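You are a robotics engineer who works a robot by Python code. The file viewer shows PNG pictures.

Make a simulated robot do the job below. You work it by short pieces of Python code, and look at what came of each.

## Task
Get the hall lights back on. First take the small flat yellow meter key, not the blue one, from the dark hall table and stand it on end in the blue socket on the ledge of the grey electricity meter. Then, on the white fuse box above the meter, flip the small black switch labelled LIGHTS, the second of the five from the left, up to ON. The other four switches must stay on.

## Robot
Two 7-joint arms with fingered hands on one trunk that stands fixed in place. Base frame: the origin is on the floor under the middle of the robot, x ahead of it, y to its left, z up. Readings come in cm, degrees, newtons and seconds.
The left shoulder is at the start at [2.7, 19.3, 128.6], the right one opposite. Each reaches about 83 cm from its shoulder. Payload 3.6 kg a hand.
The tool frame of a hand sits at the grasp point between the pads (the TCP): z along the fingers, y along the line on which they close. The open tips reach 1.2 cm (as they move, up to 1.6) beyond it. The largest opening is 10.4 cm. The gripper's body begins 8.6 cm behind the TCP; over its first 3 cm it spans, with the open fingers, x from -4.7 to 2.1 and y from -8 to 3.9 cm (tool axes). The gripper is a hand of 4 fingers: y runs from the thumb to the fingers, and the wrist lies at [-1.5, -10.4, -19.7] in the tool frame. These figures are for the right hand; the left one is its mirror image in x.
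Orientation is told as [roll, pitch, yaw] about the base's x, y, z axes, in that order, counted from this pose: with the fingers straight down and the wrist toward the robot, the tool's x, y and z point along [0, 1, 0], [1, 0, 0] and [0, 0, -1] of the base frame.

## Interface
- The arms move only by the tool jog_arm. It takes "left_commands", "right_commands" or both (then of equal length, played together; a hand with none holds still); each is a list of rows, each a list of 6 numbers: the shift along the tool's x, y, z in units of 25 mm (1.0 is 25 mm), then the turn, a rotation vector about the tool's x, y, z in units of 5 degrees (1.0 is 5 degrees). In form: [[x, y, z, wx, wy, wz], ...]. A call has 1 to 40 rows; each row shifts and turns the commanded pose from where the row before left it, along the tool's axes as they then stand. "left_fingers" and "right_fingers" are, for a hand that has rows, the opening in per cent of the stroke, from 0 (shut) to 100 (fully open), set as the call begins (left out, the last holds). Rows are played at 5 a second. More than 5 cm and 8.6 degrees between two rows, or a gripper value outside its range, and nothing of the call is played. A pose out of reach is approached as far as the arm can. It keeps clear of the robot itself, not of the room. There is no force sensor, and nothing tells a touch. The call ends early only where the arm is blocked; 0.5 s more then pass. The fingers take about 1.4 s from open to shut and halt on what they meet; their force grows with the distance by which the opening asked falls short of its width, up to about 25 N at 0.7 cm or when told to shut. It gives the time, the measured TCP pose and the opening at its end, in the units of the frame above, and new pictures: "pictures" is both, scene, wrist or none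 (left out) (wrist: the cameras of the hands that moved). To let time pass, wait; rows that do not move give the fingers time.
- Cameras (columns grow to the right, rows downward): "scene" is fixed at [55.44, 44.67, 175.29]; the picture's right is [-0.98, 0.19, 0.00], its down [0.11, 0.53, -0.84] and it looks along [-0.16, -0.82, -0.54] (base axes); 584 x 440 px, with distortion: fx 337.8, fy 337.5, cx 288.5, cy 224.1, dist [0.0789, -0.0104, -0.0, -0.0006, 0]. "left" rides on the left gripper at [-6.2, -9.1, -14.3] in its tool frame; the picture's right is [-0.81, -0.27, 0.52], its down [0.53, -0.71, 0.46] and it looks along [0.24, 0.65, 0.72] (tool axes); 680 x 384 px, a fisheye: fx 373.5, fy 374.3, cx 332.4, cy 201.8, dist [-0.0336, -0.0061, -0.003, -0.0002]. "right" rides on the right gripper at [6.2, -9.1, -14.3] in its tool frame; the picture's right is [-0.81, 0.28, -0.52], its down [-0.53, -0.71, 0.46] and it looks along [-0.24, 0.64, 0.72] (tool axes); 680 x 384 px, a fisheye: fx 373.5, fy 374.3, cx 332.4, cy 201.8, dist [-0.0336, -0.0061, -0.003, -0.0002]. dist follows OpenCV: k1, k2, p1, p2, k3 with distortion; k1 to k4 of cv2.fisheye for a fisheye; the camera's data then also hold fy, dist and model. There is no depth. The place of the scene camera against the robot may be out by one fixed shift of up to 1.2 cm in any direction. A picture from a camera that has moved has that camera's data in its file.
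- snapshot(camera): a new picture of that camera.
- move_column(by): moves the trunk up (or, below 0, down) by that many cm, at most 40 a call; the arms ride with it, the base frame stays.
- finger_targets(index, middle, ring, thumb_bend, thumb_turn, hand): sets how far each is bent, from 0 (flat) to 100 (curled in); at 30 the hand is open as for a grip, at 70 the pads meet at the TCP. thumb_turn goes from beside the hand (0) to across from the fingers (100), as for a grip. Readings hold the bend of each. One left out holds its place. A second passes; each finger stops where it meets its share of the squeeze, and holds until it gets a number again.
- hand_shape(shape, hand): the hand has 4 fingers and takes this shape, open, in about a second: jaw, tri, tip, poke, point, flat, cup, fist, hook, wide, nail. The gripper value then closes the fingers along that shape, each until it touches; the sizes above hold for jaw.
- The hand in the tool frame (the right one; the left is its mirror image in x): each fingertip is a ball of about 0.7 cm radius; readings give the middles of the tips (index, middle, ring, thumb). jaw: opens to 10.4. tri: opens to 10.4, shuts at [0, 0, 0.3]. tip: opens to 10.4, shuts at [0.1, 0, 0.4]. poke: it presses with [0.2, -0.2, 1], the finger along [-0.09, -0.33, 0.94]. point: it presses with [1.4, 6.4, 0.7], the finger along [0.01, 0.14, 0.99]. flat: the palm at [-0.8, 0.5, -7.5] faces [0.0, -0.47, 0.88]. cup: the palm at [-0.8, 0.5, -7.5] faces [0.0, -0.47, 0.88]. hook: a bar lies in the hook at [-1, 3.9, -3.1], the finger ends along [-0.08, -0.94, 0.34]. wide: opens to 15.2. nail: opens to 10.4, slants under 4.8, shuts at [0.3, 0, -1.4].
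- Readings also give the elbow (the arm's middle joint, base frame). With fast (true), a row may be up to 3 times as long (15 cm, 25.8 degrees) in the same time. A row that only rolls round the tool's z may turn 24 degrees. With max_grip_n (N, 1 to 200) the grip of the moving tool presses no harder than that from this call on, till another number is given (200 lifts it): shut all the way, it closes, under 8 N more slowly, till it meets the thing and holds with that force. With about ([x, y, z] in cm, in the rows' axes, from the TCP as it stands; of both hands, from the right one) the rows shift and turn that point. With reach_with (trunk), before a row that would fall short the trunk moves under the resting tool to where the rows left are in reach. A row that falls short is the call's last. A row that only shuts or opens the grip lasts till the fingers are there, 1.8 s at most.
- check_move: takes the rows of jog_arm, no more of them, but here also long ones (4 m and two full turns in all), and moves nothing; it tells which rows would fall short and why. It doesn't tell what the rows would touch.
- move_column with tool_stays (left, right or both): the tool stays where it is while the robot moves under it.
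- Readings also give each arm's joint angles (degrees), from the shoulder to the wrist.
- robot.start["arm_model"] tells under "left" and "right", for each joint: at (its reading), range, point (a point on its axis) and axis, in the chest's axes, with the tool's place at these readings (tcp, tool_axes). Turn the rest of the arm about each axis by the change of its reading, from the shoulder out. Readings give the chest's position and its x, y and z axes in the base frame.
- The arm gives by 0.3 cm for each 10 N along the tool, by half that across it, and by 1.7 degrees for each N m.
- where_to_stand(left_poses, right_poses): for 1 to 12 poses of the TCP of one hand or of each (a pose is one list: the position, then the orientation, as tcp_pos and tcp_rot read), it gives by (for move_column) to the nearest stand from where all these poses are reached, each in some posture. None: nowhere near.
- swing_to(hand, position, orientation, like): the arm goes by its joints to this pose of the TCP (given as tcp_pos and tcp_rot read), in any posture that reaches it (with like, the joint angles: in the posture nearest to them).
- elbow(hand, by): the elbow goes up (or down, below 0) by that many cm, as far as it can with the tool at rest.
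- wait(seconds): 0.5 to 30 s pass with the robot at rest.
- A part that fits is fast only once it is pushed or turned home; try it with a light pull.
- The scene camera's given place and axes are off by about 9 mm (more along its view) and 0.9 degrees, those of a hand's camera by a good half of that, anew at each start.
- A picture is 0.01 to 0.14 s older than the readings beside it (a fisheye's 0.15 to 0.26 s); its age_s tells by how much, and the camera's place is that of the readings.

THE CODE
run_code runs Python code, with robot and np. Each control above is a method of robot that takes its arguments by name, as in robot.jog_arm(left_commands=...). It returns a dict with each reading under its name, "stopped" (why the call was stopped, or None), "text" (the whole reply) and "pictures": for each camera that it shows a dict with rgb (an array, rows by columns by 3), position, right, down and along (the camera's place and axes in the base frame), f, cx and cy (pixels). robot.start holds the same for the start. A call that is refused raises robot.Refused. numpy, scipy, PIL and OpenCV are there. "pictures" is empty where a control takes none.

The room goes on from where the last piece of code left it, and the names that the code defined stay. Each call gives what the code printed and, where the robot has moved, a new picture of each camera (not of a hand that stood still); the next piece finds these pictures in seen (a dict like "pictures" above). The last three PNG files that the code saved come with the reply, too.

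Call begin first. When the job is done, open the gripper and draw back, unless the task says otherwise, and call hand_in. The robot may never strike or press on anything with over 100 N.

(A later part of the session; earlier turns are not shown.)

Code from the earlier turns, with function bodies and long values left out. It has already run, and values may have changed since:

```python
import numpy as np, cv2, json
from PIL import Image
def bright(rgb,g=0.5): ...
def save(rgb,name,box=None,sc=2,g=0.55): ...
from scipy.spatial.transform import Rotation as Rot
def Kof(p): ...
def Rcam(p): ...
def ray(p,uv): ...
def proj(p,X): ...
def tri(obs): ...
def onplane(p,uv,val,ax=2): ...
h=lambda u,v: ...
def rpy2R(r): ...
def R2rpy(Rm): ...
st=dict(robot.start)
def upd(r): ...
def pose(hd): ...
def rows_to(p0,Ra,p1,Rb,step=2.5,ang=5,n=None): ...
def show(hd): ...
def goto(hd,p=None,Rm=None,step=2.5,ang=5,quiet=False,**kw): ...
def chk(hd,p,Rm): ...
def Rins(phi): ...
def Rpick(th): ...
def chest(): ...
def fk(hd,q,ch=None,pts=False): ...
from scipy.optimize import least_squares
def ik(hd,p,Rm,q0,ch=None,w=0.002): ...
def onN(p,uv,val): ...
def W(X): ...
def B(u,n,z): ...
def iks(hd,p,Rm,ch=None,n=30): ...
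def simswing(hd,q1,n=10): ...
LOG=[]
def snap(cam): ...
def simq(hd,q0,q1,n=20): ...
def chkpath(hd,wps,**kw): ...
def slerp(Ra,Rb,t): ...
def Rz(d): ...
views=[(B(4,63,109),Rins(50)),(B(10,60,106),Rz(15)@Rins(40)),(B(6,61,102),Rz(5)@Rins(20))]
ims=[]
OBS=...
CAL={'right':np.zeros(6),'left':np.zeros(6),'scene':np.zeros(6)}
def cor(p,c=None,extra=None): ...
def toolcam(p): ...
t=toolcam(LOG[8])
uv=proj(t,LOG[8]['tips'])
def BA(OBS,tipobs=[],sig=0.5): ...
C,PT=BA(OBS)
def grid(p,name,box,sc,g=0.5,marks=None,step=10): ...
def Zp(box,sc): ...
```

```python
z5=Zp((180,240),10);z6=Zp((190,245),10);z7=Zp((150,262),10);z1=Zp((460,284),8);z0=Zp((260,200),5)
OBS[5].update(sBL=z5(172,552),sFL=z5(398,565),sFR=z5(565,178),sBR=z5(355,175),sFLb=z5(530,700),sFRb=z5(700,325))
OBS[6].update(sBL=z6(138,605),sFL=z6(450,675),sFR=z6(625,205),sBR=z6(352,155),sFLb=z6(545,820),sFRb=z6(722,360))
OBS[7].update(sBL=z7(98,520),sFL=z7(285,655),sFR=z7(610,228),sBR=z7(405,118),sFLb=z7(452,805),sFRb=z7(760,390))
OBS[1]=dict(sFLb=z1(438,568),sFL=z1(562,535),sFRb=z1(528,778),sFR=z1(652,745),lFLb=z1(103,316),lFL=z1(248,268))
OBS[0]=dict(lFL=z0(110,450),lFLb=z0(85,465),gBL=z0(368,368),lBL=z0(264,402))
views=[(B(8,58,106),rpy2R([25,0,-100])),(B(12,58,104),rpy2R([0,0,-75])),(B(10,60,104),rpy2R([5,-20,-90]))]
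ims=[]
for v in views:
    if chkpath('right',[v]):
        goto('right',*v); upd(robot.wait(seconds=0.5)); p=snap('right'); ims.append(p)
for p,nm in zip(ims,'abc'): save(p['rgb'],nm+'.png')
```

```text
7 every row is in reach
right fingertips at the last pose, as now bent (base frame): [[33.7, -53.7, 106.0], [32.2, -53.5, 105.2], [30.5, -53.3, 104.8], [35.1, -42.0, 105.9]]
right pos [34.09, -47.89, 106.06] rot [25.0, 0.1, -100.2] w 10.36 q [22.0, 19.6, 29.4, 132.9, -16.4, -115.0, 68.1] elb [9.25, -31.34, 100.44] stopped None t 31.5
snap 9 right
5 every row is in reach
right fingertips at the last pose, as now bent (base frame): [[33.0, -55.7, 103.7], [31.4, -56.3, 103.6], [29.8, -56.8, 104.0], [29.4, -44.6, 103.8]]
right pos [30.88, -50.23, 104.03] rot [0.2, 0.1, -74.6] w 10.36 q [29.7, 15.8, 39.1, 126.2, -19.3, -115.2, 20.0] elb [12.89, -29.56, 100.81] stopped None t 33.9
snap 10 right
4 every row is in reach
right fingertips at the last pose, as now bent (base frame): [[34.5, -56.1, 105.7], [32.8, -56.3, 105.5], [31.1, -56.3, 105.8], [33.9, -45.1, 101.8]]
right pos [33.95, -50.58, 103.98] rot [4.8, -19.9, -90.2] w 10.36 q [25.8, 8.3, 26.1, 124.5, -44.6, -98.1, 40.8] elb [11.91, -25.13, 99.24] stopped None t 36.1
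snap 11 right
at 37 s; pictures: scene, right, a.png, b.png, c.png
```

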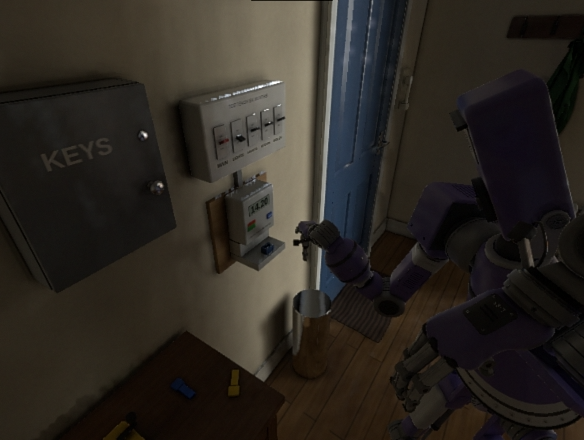

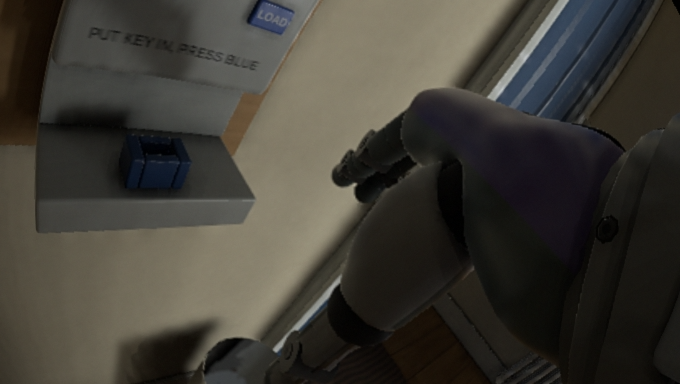

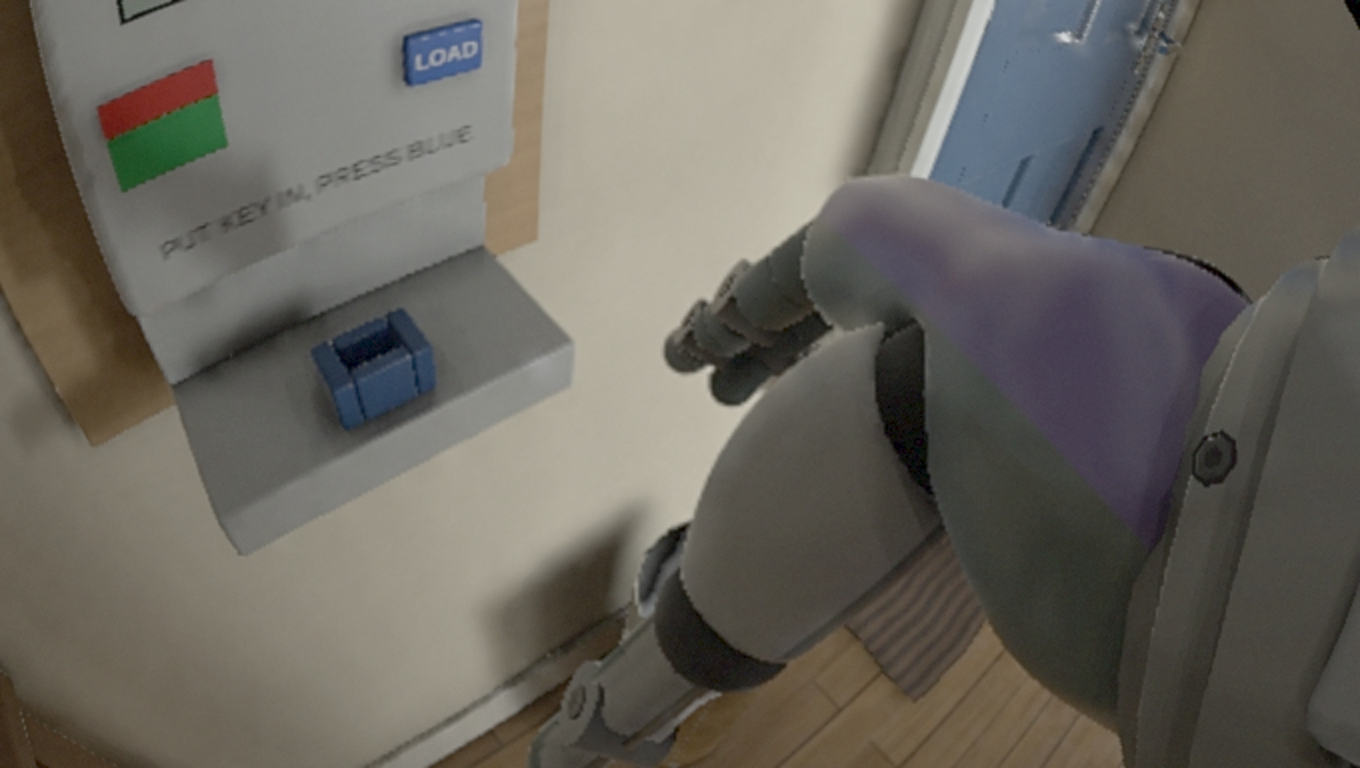

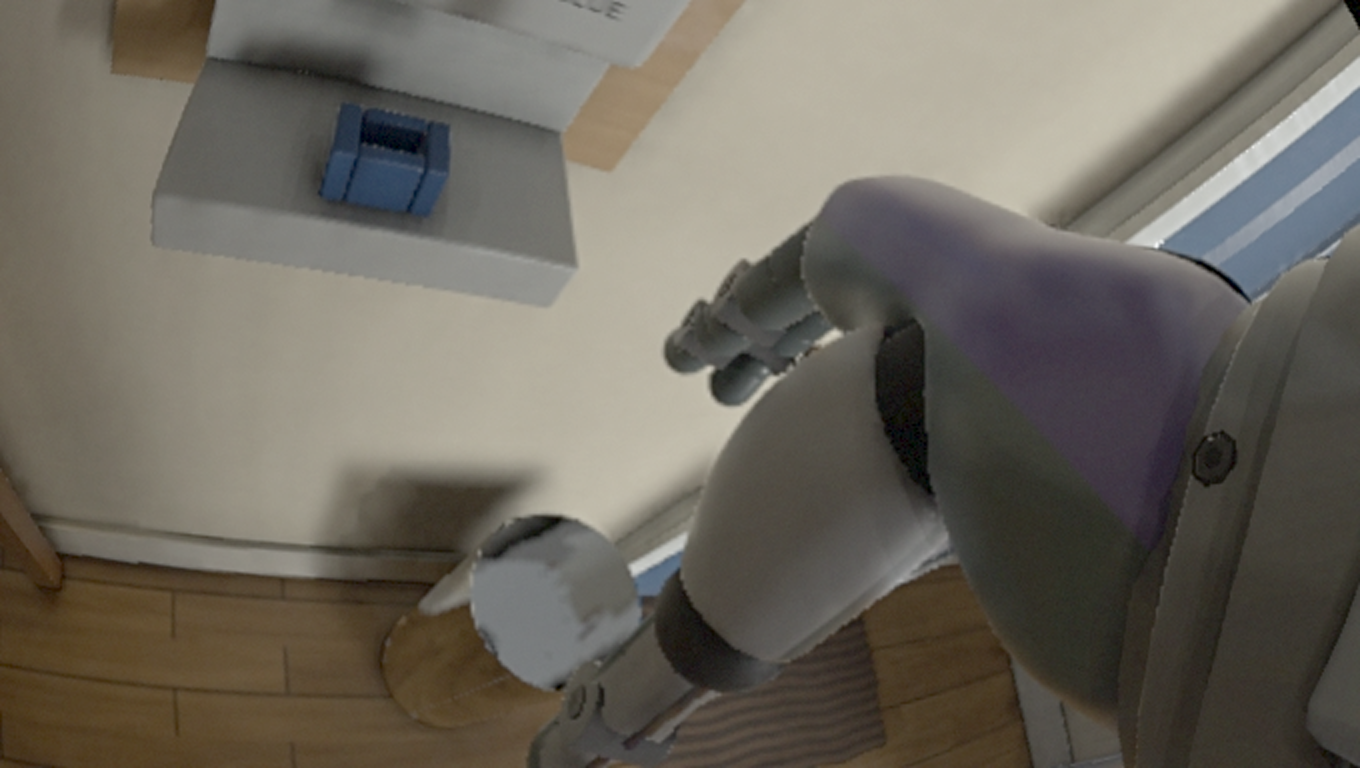

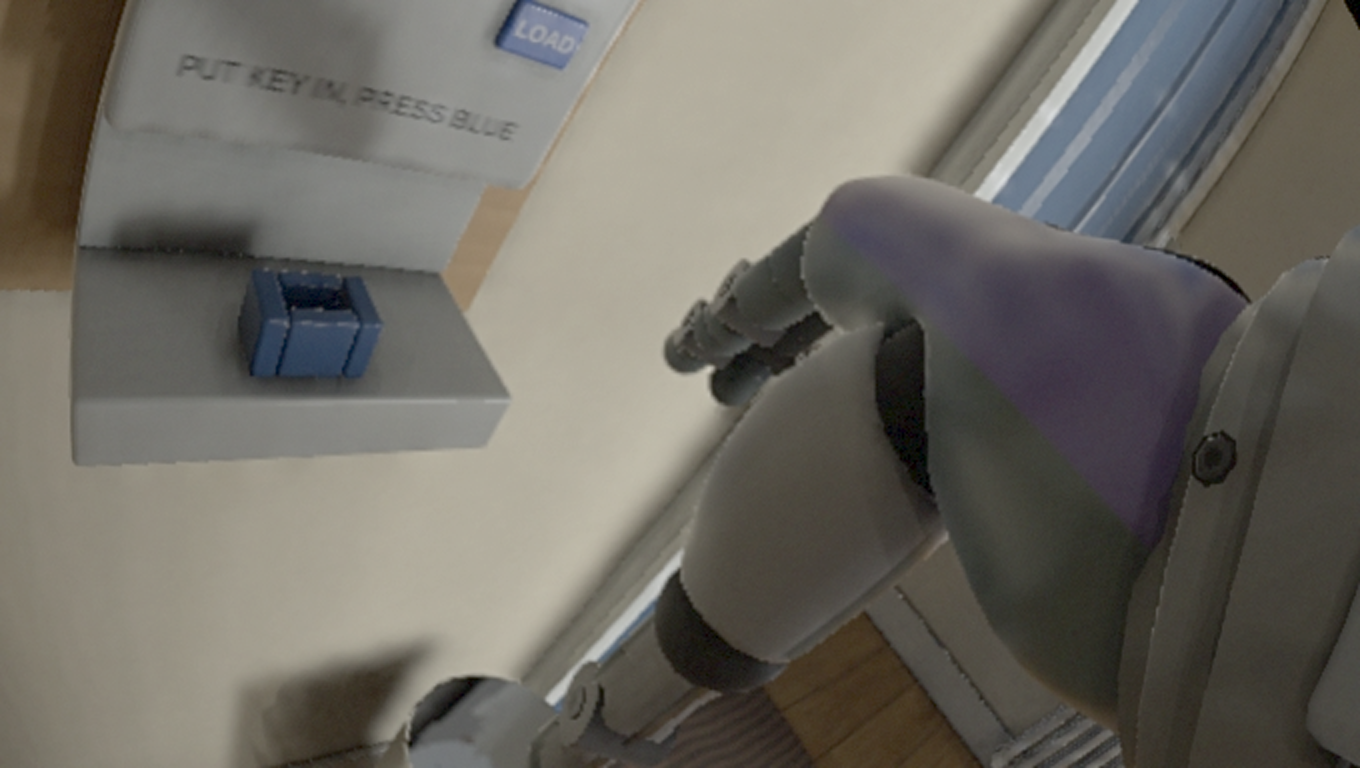

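```python
OBS[9]=dict(dBL=(122,23),rTL=(98,105),rTR=(212,59),gBR=(228,147),gBL=(122,192),lBL=(172,385),lBR=(484,246),lFR=(574,342),lFRb=(572,386),lFLb=(242,556),lFL=(222,521),wBL=(93,446),wBR=(538,239),
 sBL=(311,350),sBR=(403,308),sFR=(432,347),sFRb=(436,389),sFLb=(346,430),sFL=(332,389))
OBS[10]=dict(lBL=(207,57),lBR=(561,132),lFR=(578,267),lFRb=(548,307),lFLb=(152,245),lFL=(153,194),wBL=(111,73),wBR=(611,171),
 sBL=(342,102),sBR=(450,124),sFR=(449,173),sFRb=(429,217),sFLb=(320,198),sFL=(332,151))
OBS[11]=dict(lBL=(78,246),lBR=(441,272),lFR=(511,399),lFRb=(484,447),lFLb=(74,465),lFL=(74,402),
 sBL=(251,269),sBR=(362,277),sFR=(383,323),sFRb=(362,378),sFLb=(251,377),sFL=(264,319))
OBS[0].update(wBL=z0(245,280),wBR=z0(488,862))
OBS[7].update(wBR=(487,424))
OBS[5].update(wBR=(472,446))
C,PT=BA(OBS)
for n,x in PT.items(): print(n,W(x))
print(proj(toolcam(cor(LOG[8],C['right'])),LOG[8]['tips'])*2+.5)
tipobs=[(8,0,(685,352.5)),(8,1,(733,383))]
C2,PT2=BA(OBS,tipobs)
print(proj(toolcam(cor(LOG[8],C2['right'])),LOG[8]['tips'])*2+.5)
for n,x in PT2.items(): print(n,W(x))
```

```text
rms 0.76 max 3.7
right [ 0.28  0.41  0.36 -0.32  0.56 -0.02] [0.06 0.07 0.1  0.1  0.09 0.12]
left [ 0.  0. -0. -0.  0. -0.] [0.35 0.35 0.35 0.35 0.35 0.35]
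scene [-0. -0.  0. -0.  0. -0.] [0.8 0.8 0.8 0.8 0.8 0.8]
dBL [  0.2   74.72 114.94]
dBR [ 11.35  75.12 114.89]
dTL [  0.25  74.83 118.68]
dTR [ 11.4   75.13 118.69]
gBL [ -1.12  74.72 109.43]
gBR [  2.76  74.81 109.41]
lBL [-2.58 77.73 98.  ]
lBR [13.86 78.19 98.02]
lFL [-2.38 70.02 97.81]
lFLb [-2.42 70.04 95.02]
lFR [14.27 70.58 97.71]
lFRb [14.2  70.48 95.02]
rTL [ -1.11  74.69 112.62]
rTR [  2.81  74.78 112.59]
sBL [  3.72  73.81 100.23]
sBR [  7.89  73.75 100.4 ]
sFL [  3.77  71.02 100.39]
sFLb [ 3.78 71.02 98.05]
sFR [  8.02  71.27 100.29]
sFRb [ 7.98 71.11 98.03]
valve [183.56  -4.47  62.17]
wBL [-9.39 83.26 91.73]
wBR [20.43 83.97 91.83]
[[683.1283933  350.45613783]
 [727.11113362 384.69317151]
 [783.18939556 408.52909297]
 [558.43550275 755.12296286]]
rms 0.76 max 3.7
right [ 0.24  0.41  0.37 -0.33  0.57 -0.05] [0.05 0.06 0.09 0.1  0.09 0.12]
left [ 0. -0. -0. -0.  0. -0.] [0.35 0.35 0.35 0.35 0.35 0.35]
scene [ 0. -0. -0.  0. -0.  0.] [0.8 0.8 0.8 0.8 0.8 0.8]
[[684.18574114 350.49892297]
 [728.14574335 384.78125964]
 [784.2128734  408.65864059]
 [559.65615219 755.55692678]]
dBL [  0.19  74.73 114.92]
dBR [ 11.33  75.13 114.88]
dTL [  0.23  74.85 118.66]
dTR [ 11.38  75.15 118.68]
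gBL [ -1.13  74.73 109.42]
gBR [  2.75  74.82 109.4 ]
lBL [-2.58 77.74 97.99]
lBR [13.84 78.19 98.01]
lFL [-2.39 70.04 97.79]
lFLb [-2.43 70.06 95.  ]
lFR [14.25 70.59 97.71]
lFRb [14.18 70.49 95.02]
rTL [ -1.12  74.71 112.61]
rTR [  2.8   74.8  112.58]
sBL [  3.71  73.82 100.23]
sBR [  7.88  73.77 100.39]
sFL [  3.76  71.04 100.38]
sFLb [ 3.77 71.03 98.04]
sFR [  8.01  71.28 100.28]
sFRb [ 7.97 71.12 98.03]
valve [183.5   -4.41  62.25]
wBL [-9.4  83.29 91.69]
wBR [20.43 84.   91.8 ]
at 37 s; pictures: none, as the robot has not moved
```

```python
CAL['right']=C2['right']; PT=PT2
wa=np.radians(45.0)
U=np.array([-np.cos(wa),-np.sin(wa),0]); N=np.array([np.sin(wa),-np.cos(wa),0])
SOCK=np.mean([PT[k] for k in('sBL','sBR','sFL','sFR')],0);print(SOCK,W(SOCK))
wps=[([44,-36,102],rpy2R([0,-15,-50])),([55,-20,98],rpy2R([-10,0,-7]))]
if chkpath('right',wps):
    for w_ in wps: goto('right',*w_)
    upd(robot.wait(seconds=0.5)); p=snap('right'); save(p['rgb'],'a.png')
    r=upd(robot.move_column(by=-18,tool_stays='right')); print(r['text'])
```

```text
[ 45.4550119  -56.75095174 100.31943569] [  7.99  72.27 100.32]
11 every row is in reach
right fingertips at the last pose, as now bent (base frame): [[60.7, -20.1, 97.6], [60.6, -21.8, 97.8], [60.5, -23.4, 98.4], [49.0, -19.3, 97.8]]
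right pos [43.9, -35.98, 102.02] rot [-0.4, -15.1, -49.8] w 10.36 q [24.9, 10.5, 5.9, 125.7, -25.5, -97.2, 32.2] elb [11.64, -25.29, 98.91] stopped None t 38.6
right pos [55.02, -20.18, 97.95] rot [-9.5, 0.0, -7.1] w 10.36 q [44.7, 12.3, -15.9, 98.6, -1.1, -93.3, 17.0] elb [20.91, -25.42, 103.64] stopped None t 41.1
snap 12 right
time_s: 43.6
left_tcp_pos: [32.01, 22.03, 126.14]
left_tcp_rot: [-0.1, -0.2, 0.0]
left_grip_width: 10.36
left_shape: jaw
left_bend: [30.0, 30.0, 30.0, 30.0, 97.0]
left_fingertips: [[-0.6, 5.82, 0.3], [1.09, 5.92, 0.41], [2.79, 5.93, 0.02], [0.0, -5.94, 0.17]]
left_joint angles: [156.6, 66.8, -66.3, 129.1, 108.4, -109.5, 65.9]
left_elbow: [17.29, 46.56, 129.05]
right_tcp_pos: [55.13, -20.28, 98.05]
right_tcp_rot: [-9.5, -0.2, -7.2]
right_grip_width: 10.36
right_shape: jaw
right_bend: [30.0, 30.0, 30.0, 30.0, 97.0]
right_fingertips: [[0.6, 5.84, 0.27], [-1.09, 5.82, 0.38], [-2.89, 5.92, -0.04], [0.03, -5.9, 0.21]]
right_joint angles: [63.7, 12.5, -13.8, 112.1, 0.8, -112.7, 14.0]
right_elbow: [27.39, -25.4, 96.09]
right hand out of reach, approached as far as the arm can: row 1
trunk travel left (down, up): [-41.8, 11.8]
chest position: [4.73, 0.03, 119.77]
chest axes: [[0.8956, 0.0, -0.4449], [0.0, 1.0, 0.0], [0.4449, 0.0, 0.8956]]
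at 44 s; pictures: scene, right, left, a.png
```

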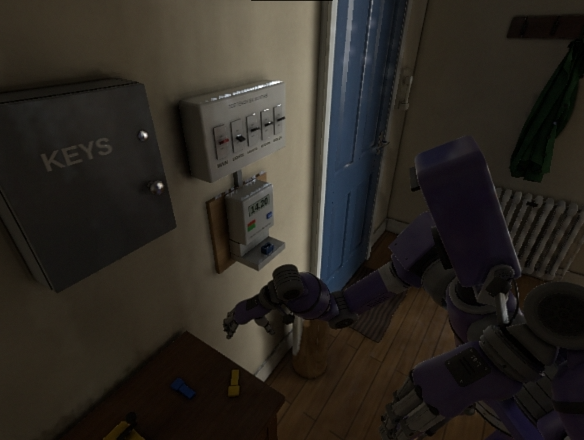

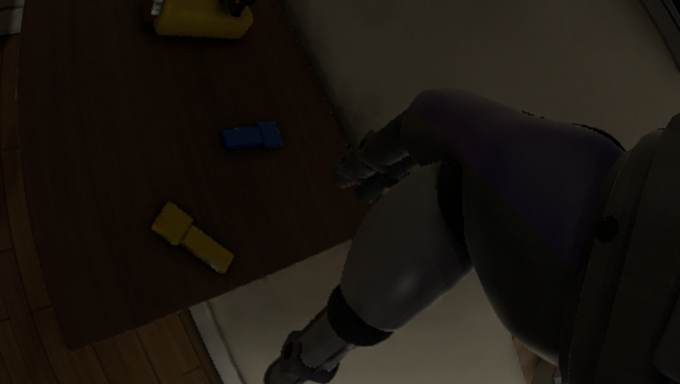

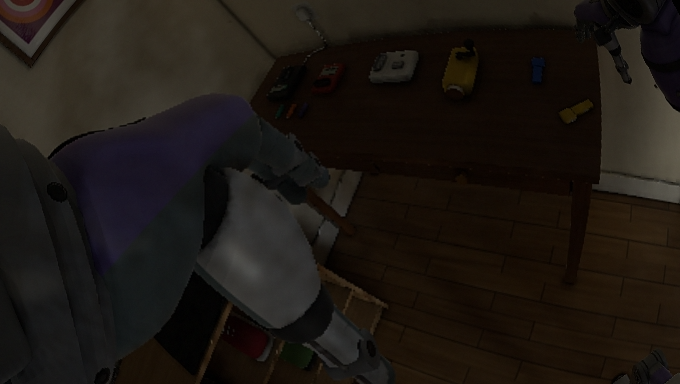

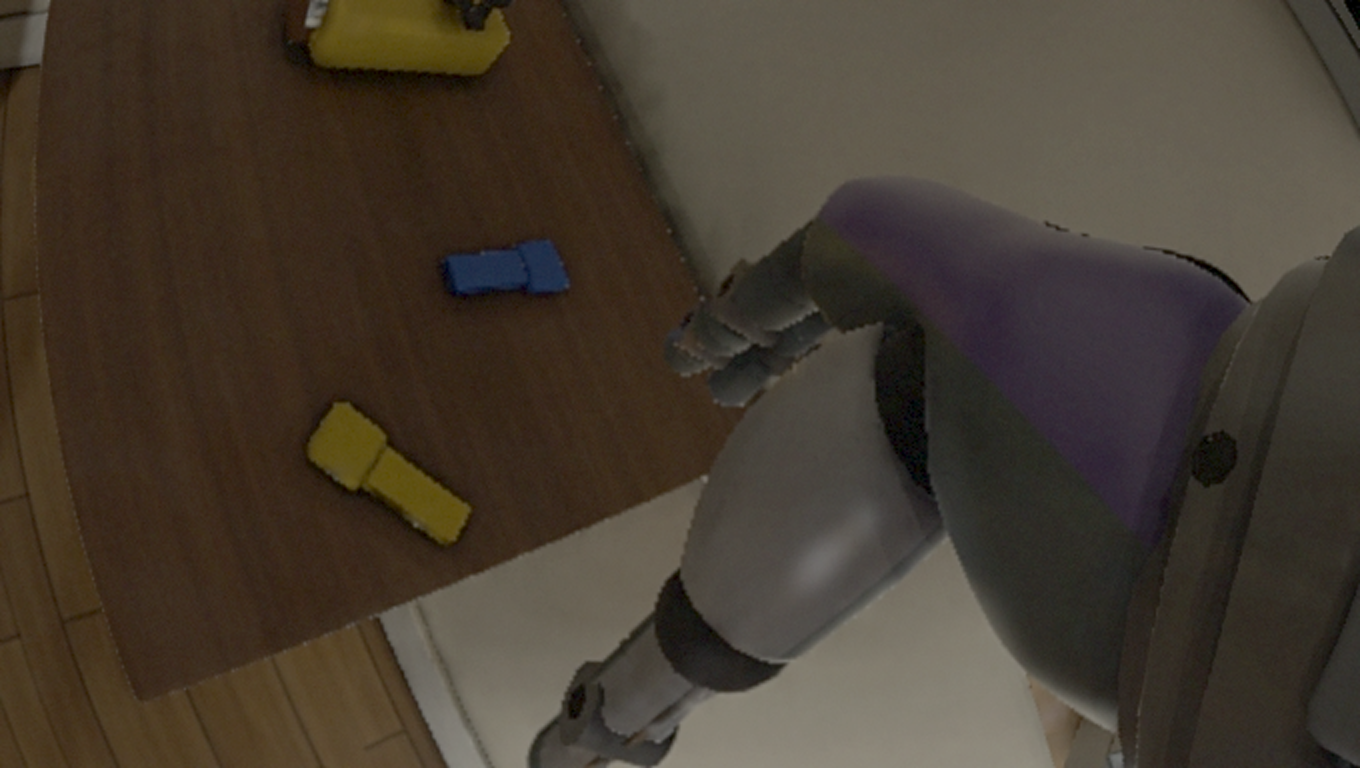

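```python
def ymask(p):
    im=cv2.GaussianBlur(p['rgb'].astype(np.float32),(0,0),0.8)
    sc=(im[...,1]-im[...,2])/(im.sum(2)+15)
    return sc
def keyblob(p,near,thr=0.16):
    m=(ymask(p)>thr).astype(np.uint8);n,lab,stt,cen=cv2.connectedComponentsWithStats(m)
    c=[(np.linalg.norm(cen[i]-near),i) for i in range(1,n) if stt[i,4]>40];i=min(c)[1];return lab==i,cen[i]
ob=[]
for i,nr in((0,(162,204)),(1,(218,188)),(2,(190,148)),(12,(194,236))):
    m,c=keyblob(LOG[i],np.array(nr));print(i,c,m.sum());ob.append((cor(LOG[i]),c))
print(tri(ob))
print('table corner',tri([(cor(LOG[0]),h(219,470)),(cor(LOG[1]),h(260,527)),(cor(LOG[12]),h(140,701))]))
grid(LOG[12],'a.png',(140,190,250,285),9,g=0.45)
```

```text
0 [161.56844548 203.33410673] 431
1 [217.85982772 188.33124511] 1277
2 [187.21886792 148.21949686] 1590
12 [192.25705329 235.89655172] 2552
(array([ 61.52, -17.63,  79.57]), [0.07, 0.09, 0.02, 0.12])
table corner (array([ 46.92, -11.31,  79.09]), [0.12, 0.12, 0.08])
at 44 s; pictures: a.png
```

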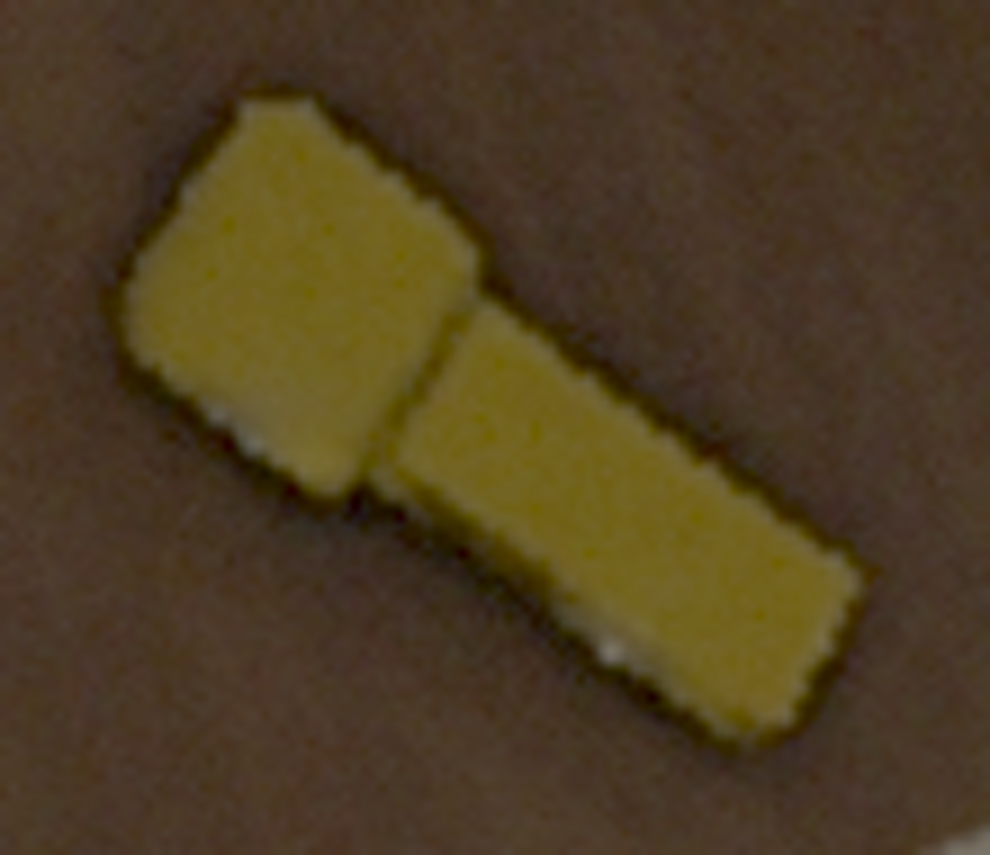

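```python
def fingers(hd,v,n=6,**kw):
    r=upd(robot.jog_arm(**{hd+'_commands':[[0]*6]*n,hd+'_fingers':v},**kw)); print(v,'w',st[hd+'_grip_width'],st[hd+'_fingertips'],st[hd+'_bend'],r['stopped']);return r
ims=[]
for sh in ('tri','tip'):
    upd(robot.hand_shape(shape=sh,hand='right'))
    for v in (50,28):
        fingers('right',v)
    p=snap('right');ims.append(p)
    t=toolcam(cor(p))
    mk=[proj(t,[[0,0,.5],[-6.5*np.cos(f),0,.5+6.5*np.sin(f)]]) for f in np.radians([0,15,30,45])]
    grid(p,'a.png' if sh=='tri' else 'b.png',(140,84,600,384),2.5,marks=mk)
```

```text
50 w 5.12 [[0.94, 3.24, 0.36], [-0.86, 3.29, 0.44], [-2.49, -0.74, -5.52], [0.01, -3.44, 0.25]] [50.0, 50.0, 95.0, 51.0, 100.0] None
28 w 2.65 [[0.82, 2.21, 0.34], [-0.93, 2.29, 0.43], [-2.54, -0.7, -5.58], [0.07, -2.25, 0.35]] [59.0, 59.0, 95.0, 61.0, 100.0] None
snap 13 right
50 w 5.18 [[-0.07, 3.33, 0.4], [-0.9, -0.34, -4.77], [-2.49, -0.72, -5.45], [0.04, -3.48, 0.34]] [50.0, 93.0, 95.0, 50.0, 100.0] None
28 w 2.69 [[0.01, 2.14, 0.35], [-0.9, -0.34, -4.77], [-2.49, -0.72, -5.45], [-0.06, -2.2, 0.21]] [58.0, 93.0, 95.0, 59.0, 100.0] None
snap 14 right
at 55 s; pictures: scene, right, a.png, b.png
```

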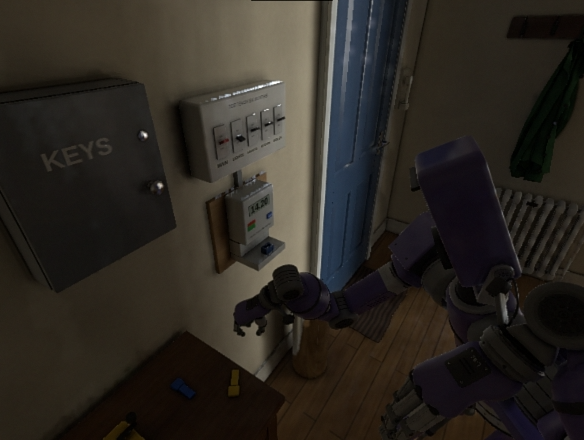

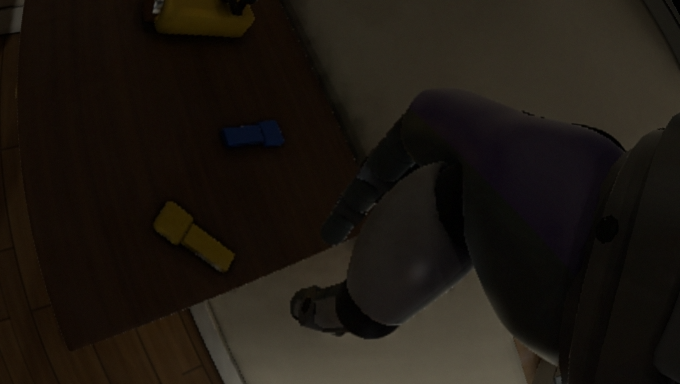

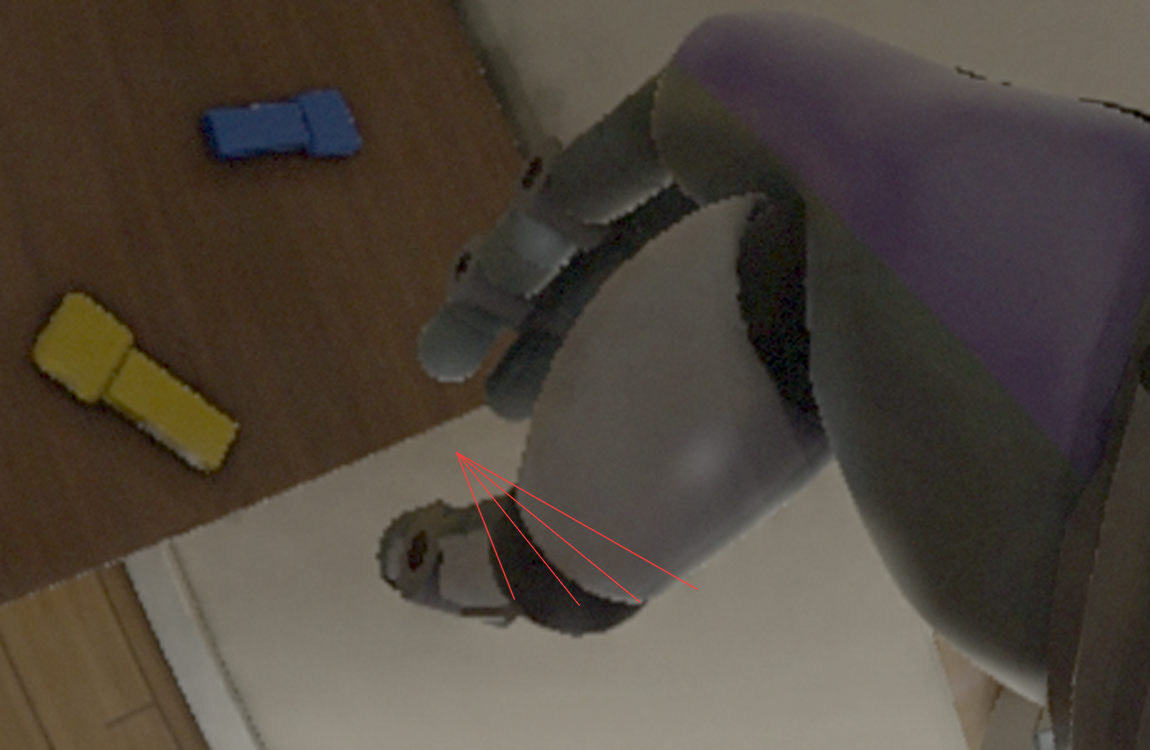

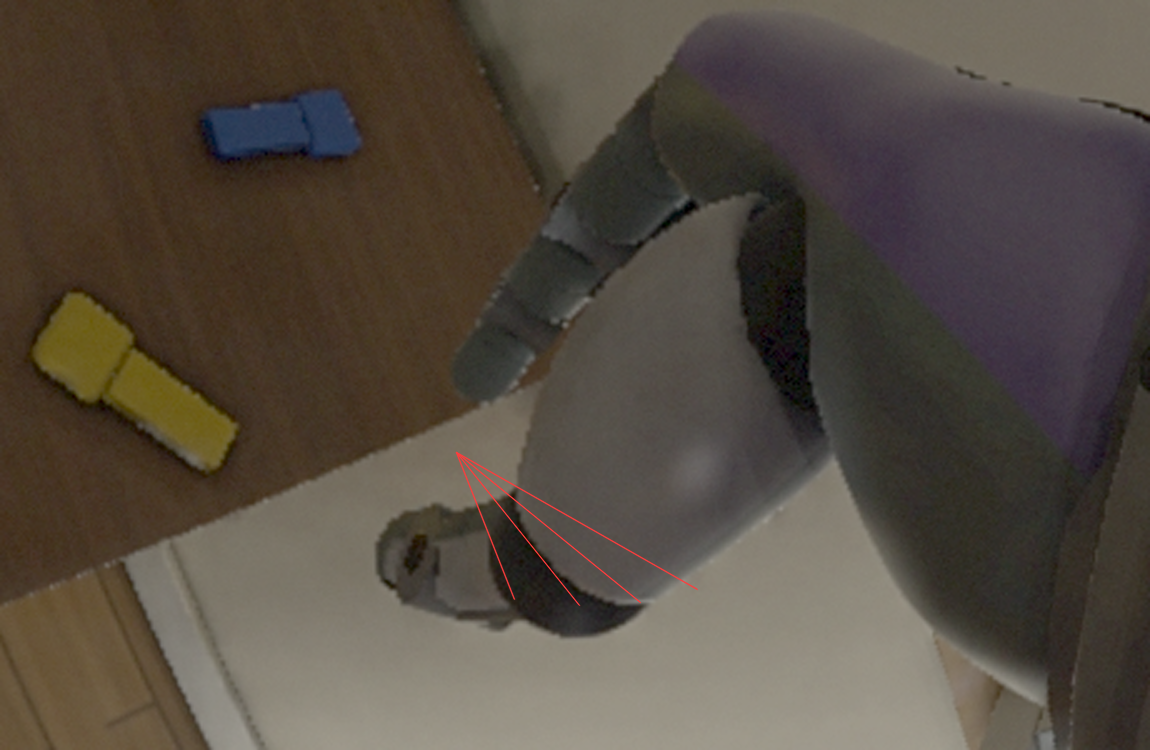

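```python
chTop=(np.array([0.83,0.12,129.09]),np.array([[0.971,0,-0.2391],[0,1,0],[0.2391,0,0.971]]).T)
for ch in (chTop,chest()):
  for q0 in ([30,5,20,104,-60,-80,140],[30,-10,30,104,-70,-60,130]):
    for zz in (109,104):
        q,e=ik('right',B(8,72.3,zz),Rins(0),np.array(q0,float),ch);print(zz,q.round(0),round(e,2),fk('right',q,ch,True)[2][3].round(0))
upd(robot.hand_shape(shape='tri',hand='right'))
ims=[]
for v in [([58,-18,88],rpy2R([0,0,-7])),([57,-21,86],rpy2R([0,-15,5]))]:
    if chkpath('right',[v]):
        goto('right',*v); upd(robot.wait(seconds=0.5)); ims.append(snap('right'))
for p,nm in zip(ims,'abc'): save(p['rgb'],nm+'.png',g=0.45)
```

```text
109 [ 26.  14.  16.  95. -71. -68. 157.] 0.0 [ 12. -28. 100.]
104 [ 25.  14.  14.  87. -74. -68. 168.] 0.0 [ 11. -28. 100.]
109 [ 32.   2.  29.  95. -81. -54. 154.] 0.0 [ 15. -21. 100.]
104 [ 29.   3.  27.  87. -85. -55. 165.] 0.0 [ 13. -22.  99.]
109 [ 40.  17.  19. 113. -61. -74. 137.] 0.0 [ 16. -29.  91.]
104 [ 35.  15.  19. 109. -65. -71. 146.] 0.0 [ 14. -28.  90.]
109 [ 47.   2.  30. 113. -68. -58. 129.] 0.0 [ 20. -22.  91.]
104 [ 42.   1.  31. 109. -73. -55. 139.] 0.0 [ 17. -21.  90.]
3 every row is in reach
right fingertips at the last pose, as now bent (base frame): [[63.9, -17.9, 87.7], [63.7, -19.6, 87.6], [57.0, -20.4, 93.5], [52.2, -17.4, 87.9]]
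right pos [58.02, -18.01, 88.11] rot [-0.3, 0.1, -7.0] w 9.71 q [55.1, 11.9, -12.9, 102.1, 5.4, -92.5, 20.1] elb [23.98, -25.07, 92.91] stopped None t 57.2
snap 15 right
3 every row is in reach
right fingertips at the last pose, as now bent (base frame): [[62.6, -19.7, 87.1], [62.9, -21.4, 87.0], [55.2, -23.7, 91.0], [51.4, -21.5, 84.3]]
right pos [57.18, -20.94, 85.95] rot [0.1, -15.2, 4.8] w 9.71 q [40.0, 20.1, -7.5, 110.1, 15.5, -67.7, 10.1] elb [16.17, -29.84, 90.49] stopped None t 59.4
snap 16 right
at 60 s; pictures: scene, right, a.png, b.png
```

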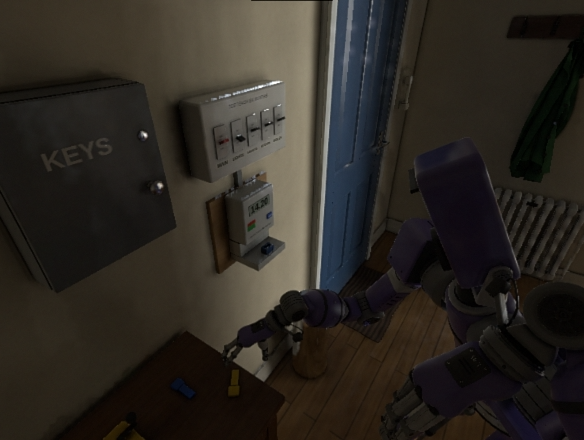

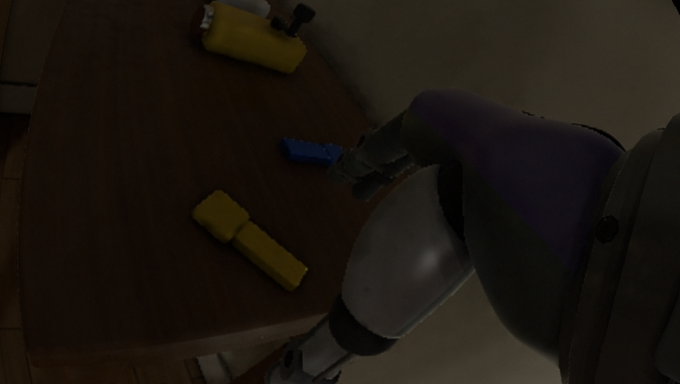

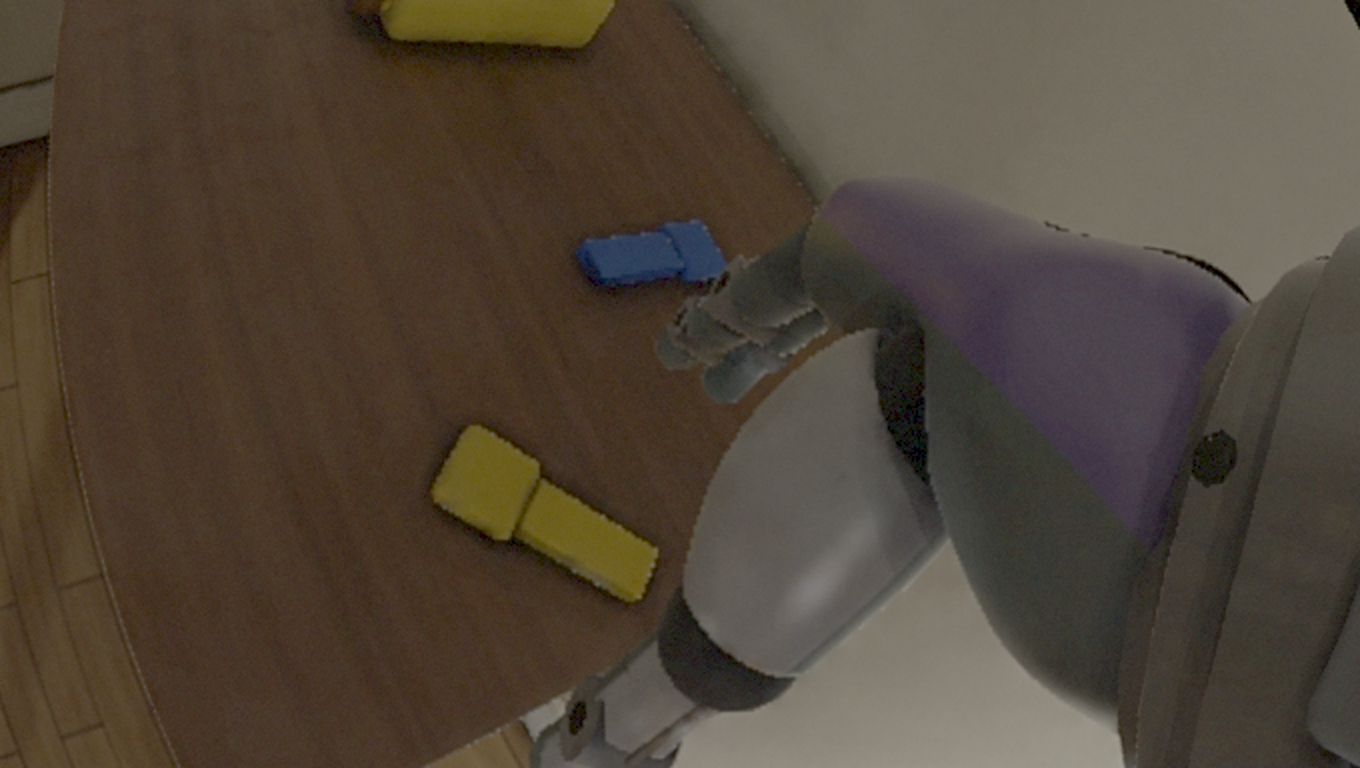

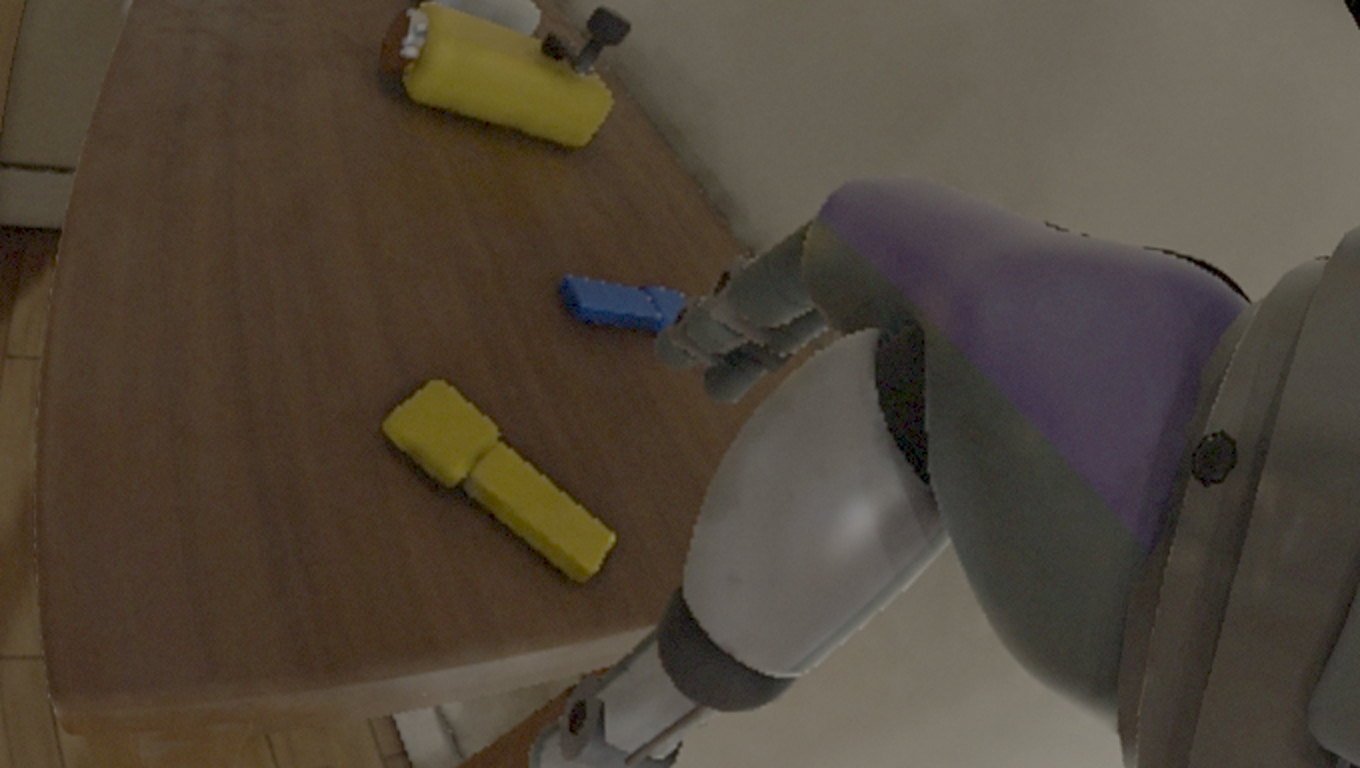

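```python
import itertools
from scipy.spatial import ConvexHull
sph=np.array([v for v in itertools.product([-1,0,1],repeat=3) if any(v)],float);sph/=np.linalg.norm(sph,axis=1)[:,None]
cor8=np.array(list(itertools.product([-1,1],repeat=3)),float)
def rbox(c,hs,r): return ((cor8*(np.array(hs)-r))[:,None]+sph[None]*r).reshape(-1,3)+c
# key frame: origin head centre, x from tip to head, y across, z through
def keyparts(d):
    hl,hw,ht,bl,bw,bt=d
    return [rbox([0,0,0],[hl/2,hw/2,ht/2],0.25),rbox([-hl/2-bl/2+.1,0,0],[bl/2+.1,bw/2,bt/2],0.12)]
def sdist(pts,polys):
    out=[]
    for P in polys:
        eq=ConvexHull(P).equations; out.append((pts@eq[:,:2].T+eq[:,2]).max(1))
    return np.min(out,0)
def contour(p,near,thr=None):
    im=cv2.GaussianBlur(p['rgb'].astype(np.float32),(0,0),0.7)
    Y=im[...,1]-im[...,2]
    m,c=keyblob(p,np.array(near));lev=np.median(Y[m]);ring=cv2.dilate(m.astype(np.uint8),np.ones((13,13)))>0
    bg=np.median(Y[ring&~(cv2.dilate(m.astype(np.uint8),np.ones((5,5)))>0)])
    Y4=cv2.resize(np.where(cv2.dilate(m.astype(np.uint8),np.ones((7,7)))>0,Y,bg).astype(np.float32),None,fx=4,fy=4,interpolation=cv2.INTER_CUBIC)
    cs,_=cv2.findContours((Y4>bg+(lev-bg)*(thr or .42)).astype(np.uint8),cv2.RETR_EXTERNAL,cv2.CHAIN_APPROX_NONE)
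    return (max(cs,key=len)[::4,0]+.5)/4-.5
V=[(i,contour(LOG[i],nr)) for i,nr in((1,(218,188)),(2,(190,148)),(12,(194,236)),(15,(270,255)),(16,(248,240)))]
def f(x):
    Rk=Rz(x[3]);parts=keyparts(x[4:10]);r=[]
    for j,(i,c) in enumerate(V):
        q=cor(LOG[i],extra=np.r_[x[10+3*j:13+3*j],0,0,0]); r.append(sdist(c,[proj(q,P@Rk.T+x[:3]) for P in parts])/2)
    r.append(x[10:]/0.06)
    return np.concatenate(r)
r=least_squares(f,np.r_[61.8,-15.3,79.6,83,3,3,1.1,5,2.2,1,np.zeros(15)],loss='soft_l1',f_scale=.5);print(r.x.round(2),np.sqrt(np.mean(r.fun**2)))
KP=r.x[:3];KY=r.x[3];KD=r.x[4:10]
def keymarks(q,pos,Rk):
    out=[]
    for P in keyparts(KD):
        uv=proj(q,P@Rk.T+pos);v=ConvexHull(uv).vertices;out.append(uv[np.r_[v,v[0]]])
    return out
grid(LOG[15],'a.png',(200,200,340,310),7,g=0.45,marks=keymarks(cor(LOG[15]),KP,Rz(KY)))
grid(LOG[16],'b.png',(180,180,320,300),7,g=0.45,marks=keymarks(cor(LOG[16]),KP,Rz(KY)))
```

```text
[ 6.153e+01 -1.545e+01  7.998e+01  8.279e+01  3.120e+00  3.190e+00
  5.000e-01  4.940e+00  2.140e+00  5.300e-01  3.000e-02  1.200e-01
  1.000e-02 -0.000e+00 -3.000e-02 -1.000e-02  5.000e-02 -4.000e-02
  1.000e-02 -1.800e-01 -3.000e-02 -2.000e-02 -8.000e-02  1.500e-01
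  3.000e-02] 0.4602288469678459
at 60 s; pictures: a.png, b.png
```

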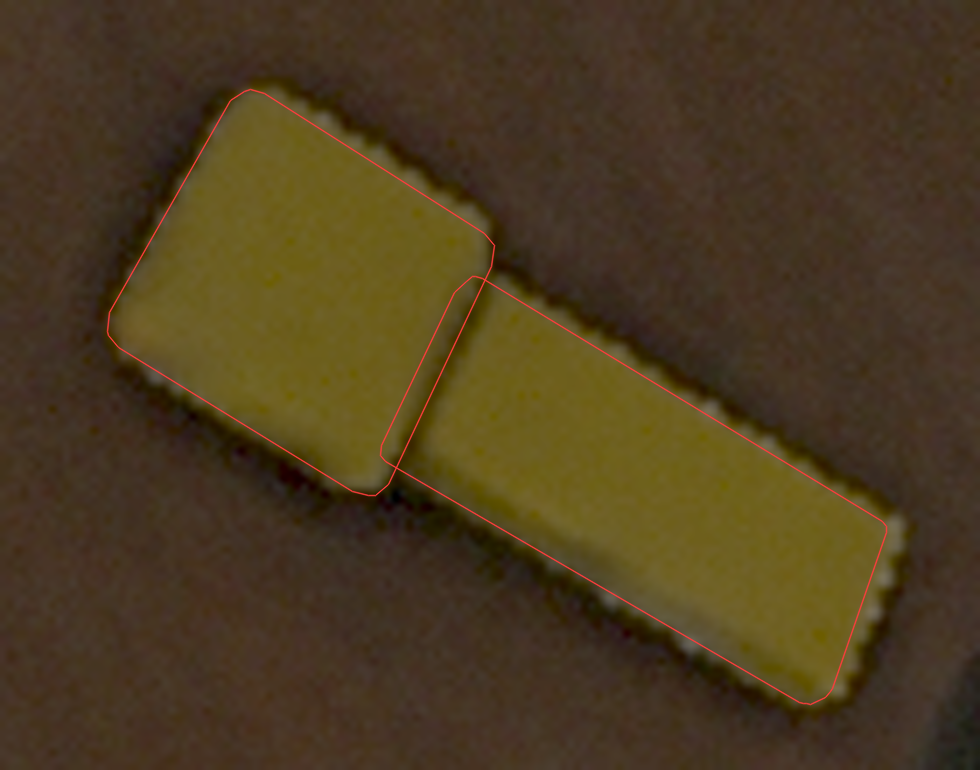

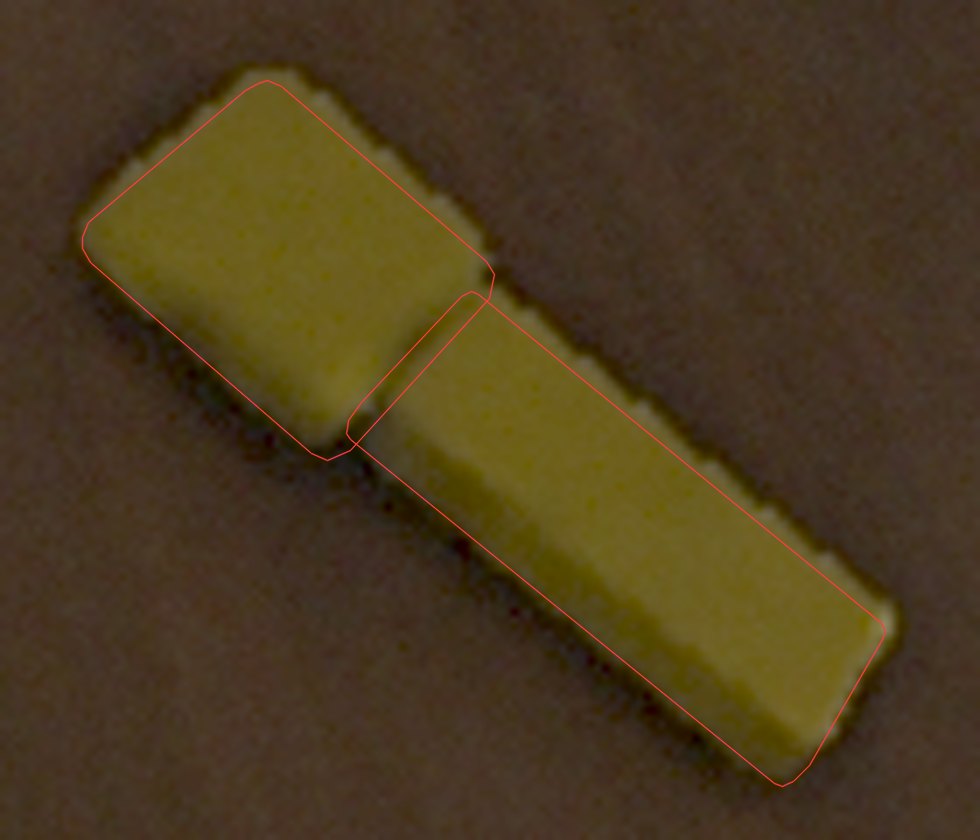

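```python
np.set_printoptions(suppress=True,linewidth=160)
def sheet(items,name,half=20,sc=8,cols=4,g=0.4):
    tiles=[]
    for i,c in items:
        p=LOG[i];u,v=int(round(c[0])),int(round(c[1]))
        im=cv2.copyMakeBorder(bright(p['rgb'],g),100,100,100,100,cv2.BORDER_CONSTANT)[v-half+100:v+half+100,u-half+100:u+half+100]
        im=np.ascontiguousarray(cv2.resize(im,None,fx=sc,fy=sc,interpolation=cv2.INTER_CUBIC))
        cv2.drawMarker(im,(int((c[0]-u+half+.5)*sc),int((c[1]-v+half+.5)*sc)),(255,0,0),cv2.MARKER_CROSS,8,1)
        cv2.putText(im,str(i),(4,16),0,.6,(255,255,255),1);im[:,-1]=255;im[-1]=255;tiles.append(im)
    while len(tiles)%cols: tiles.append(tiles[0]*0)
    Image.fromarray(np.vstack([np.hstack(tiles[k:k+cols]) for k in range(0,len(tiles),cols)])).save(name)
tc=np.array([46.92,-11.31,79.09])
sheet([(i,proj(cor(LOG[i]),tc)[0]) for i in (1,2,12,16)],'a.png')
kt=KP+Rz(KY)@np.array([-6.5,0,0])
sheet([(i,proj(cor(LOG[i]),kt)[0]) for i in (1,2,12,15,16,3)],'b.png',half=25,cols=3)
```

```text
at 60 s; pictures: a.png, b.png
```

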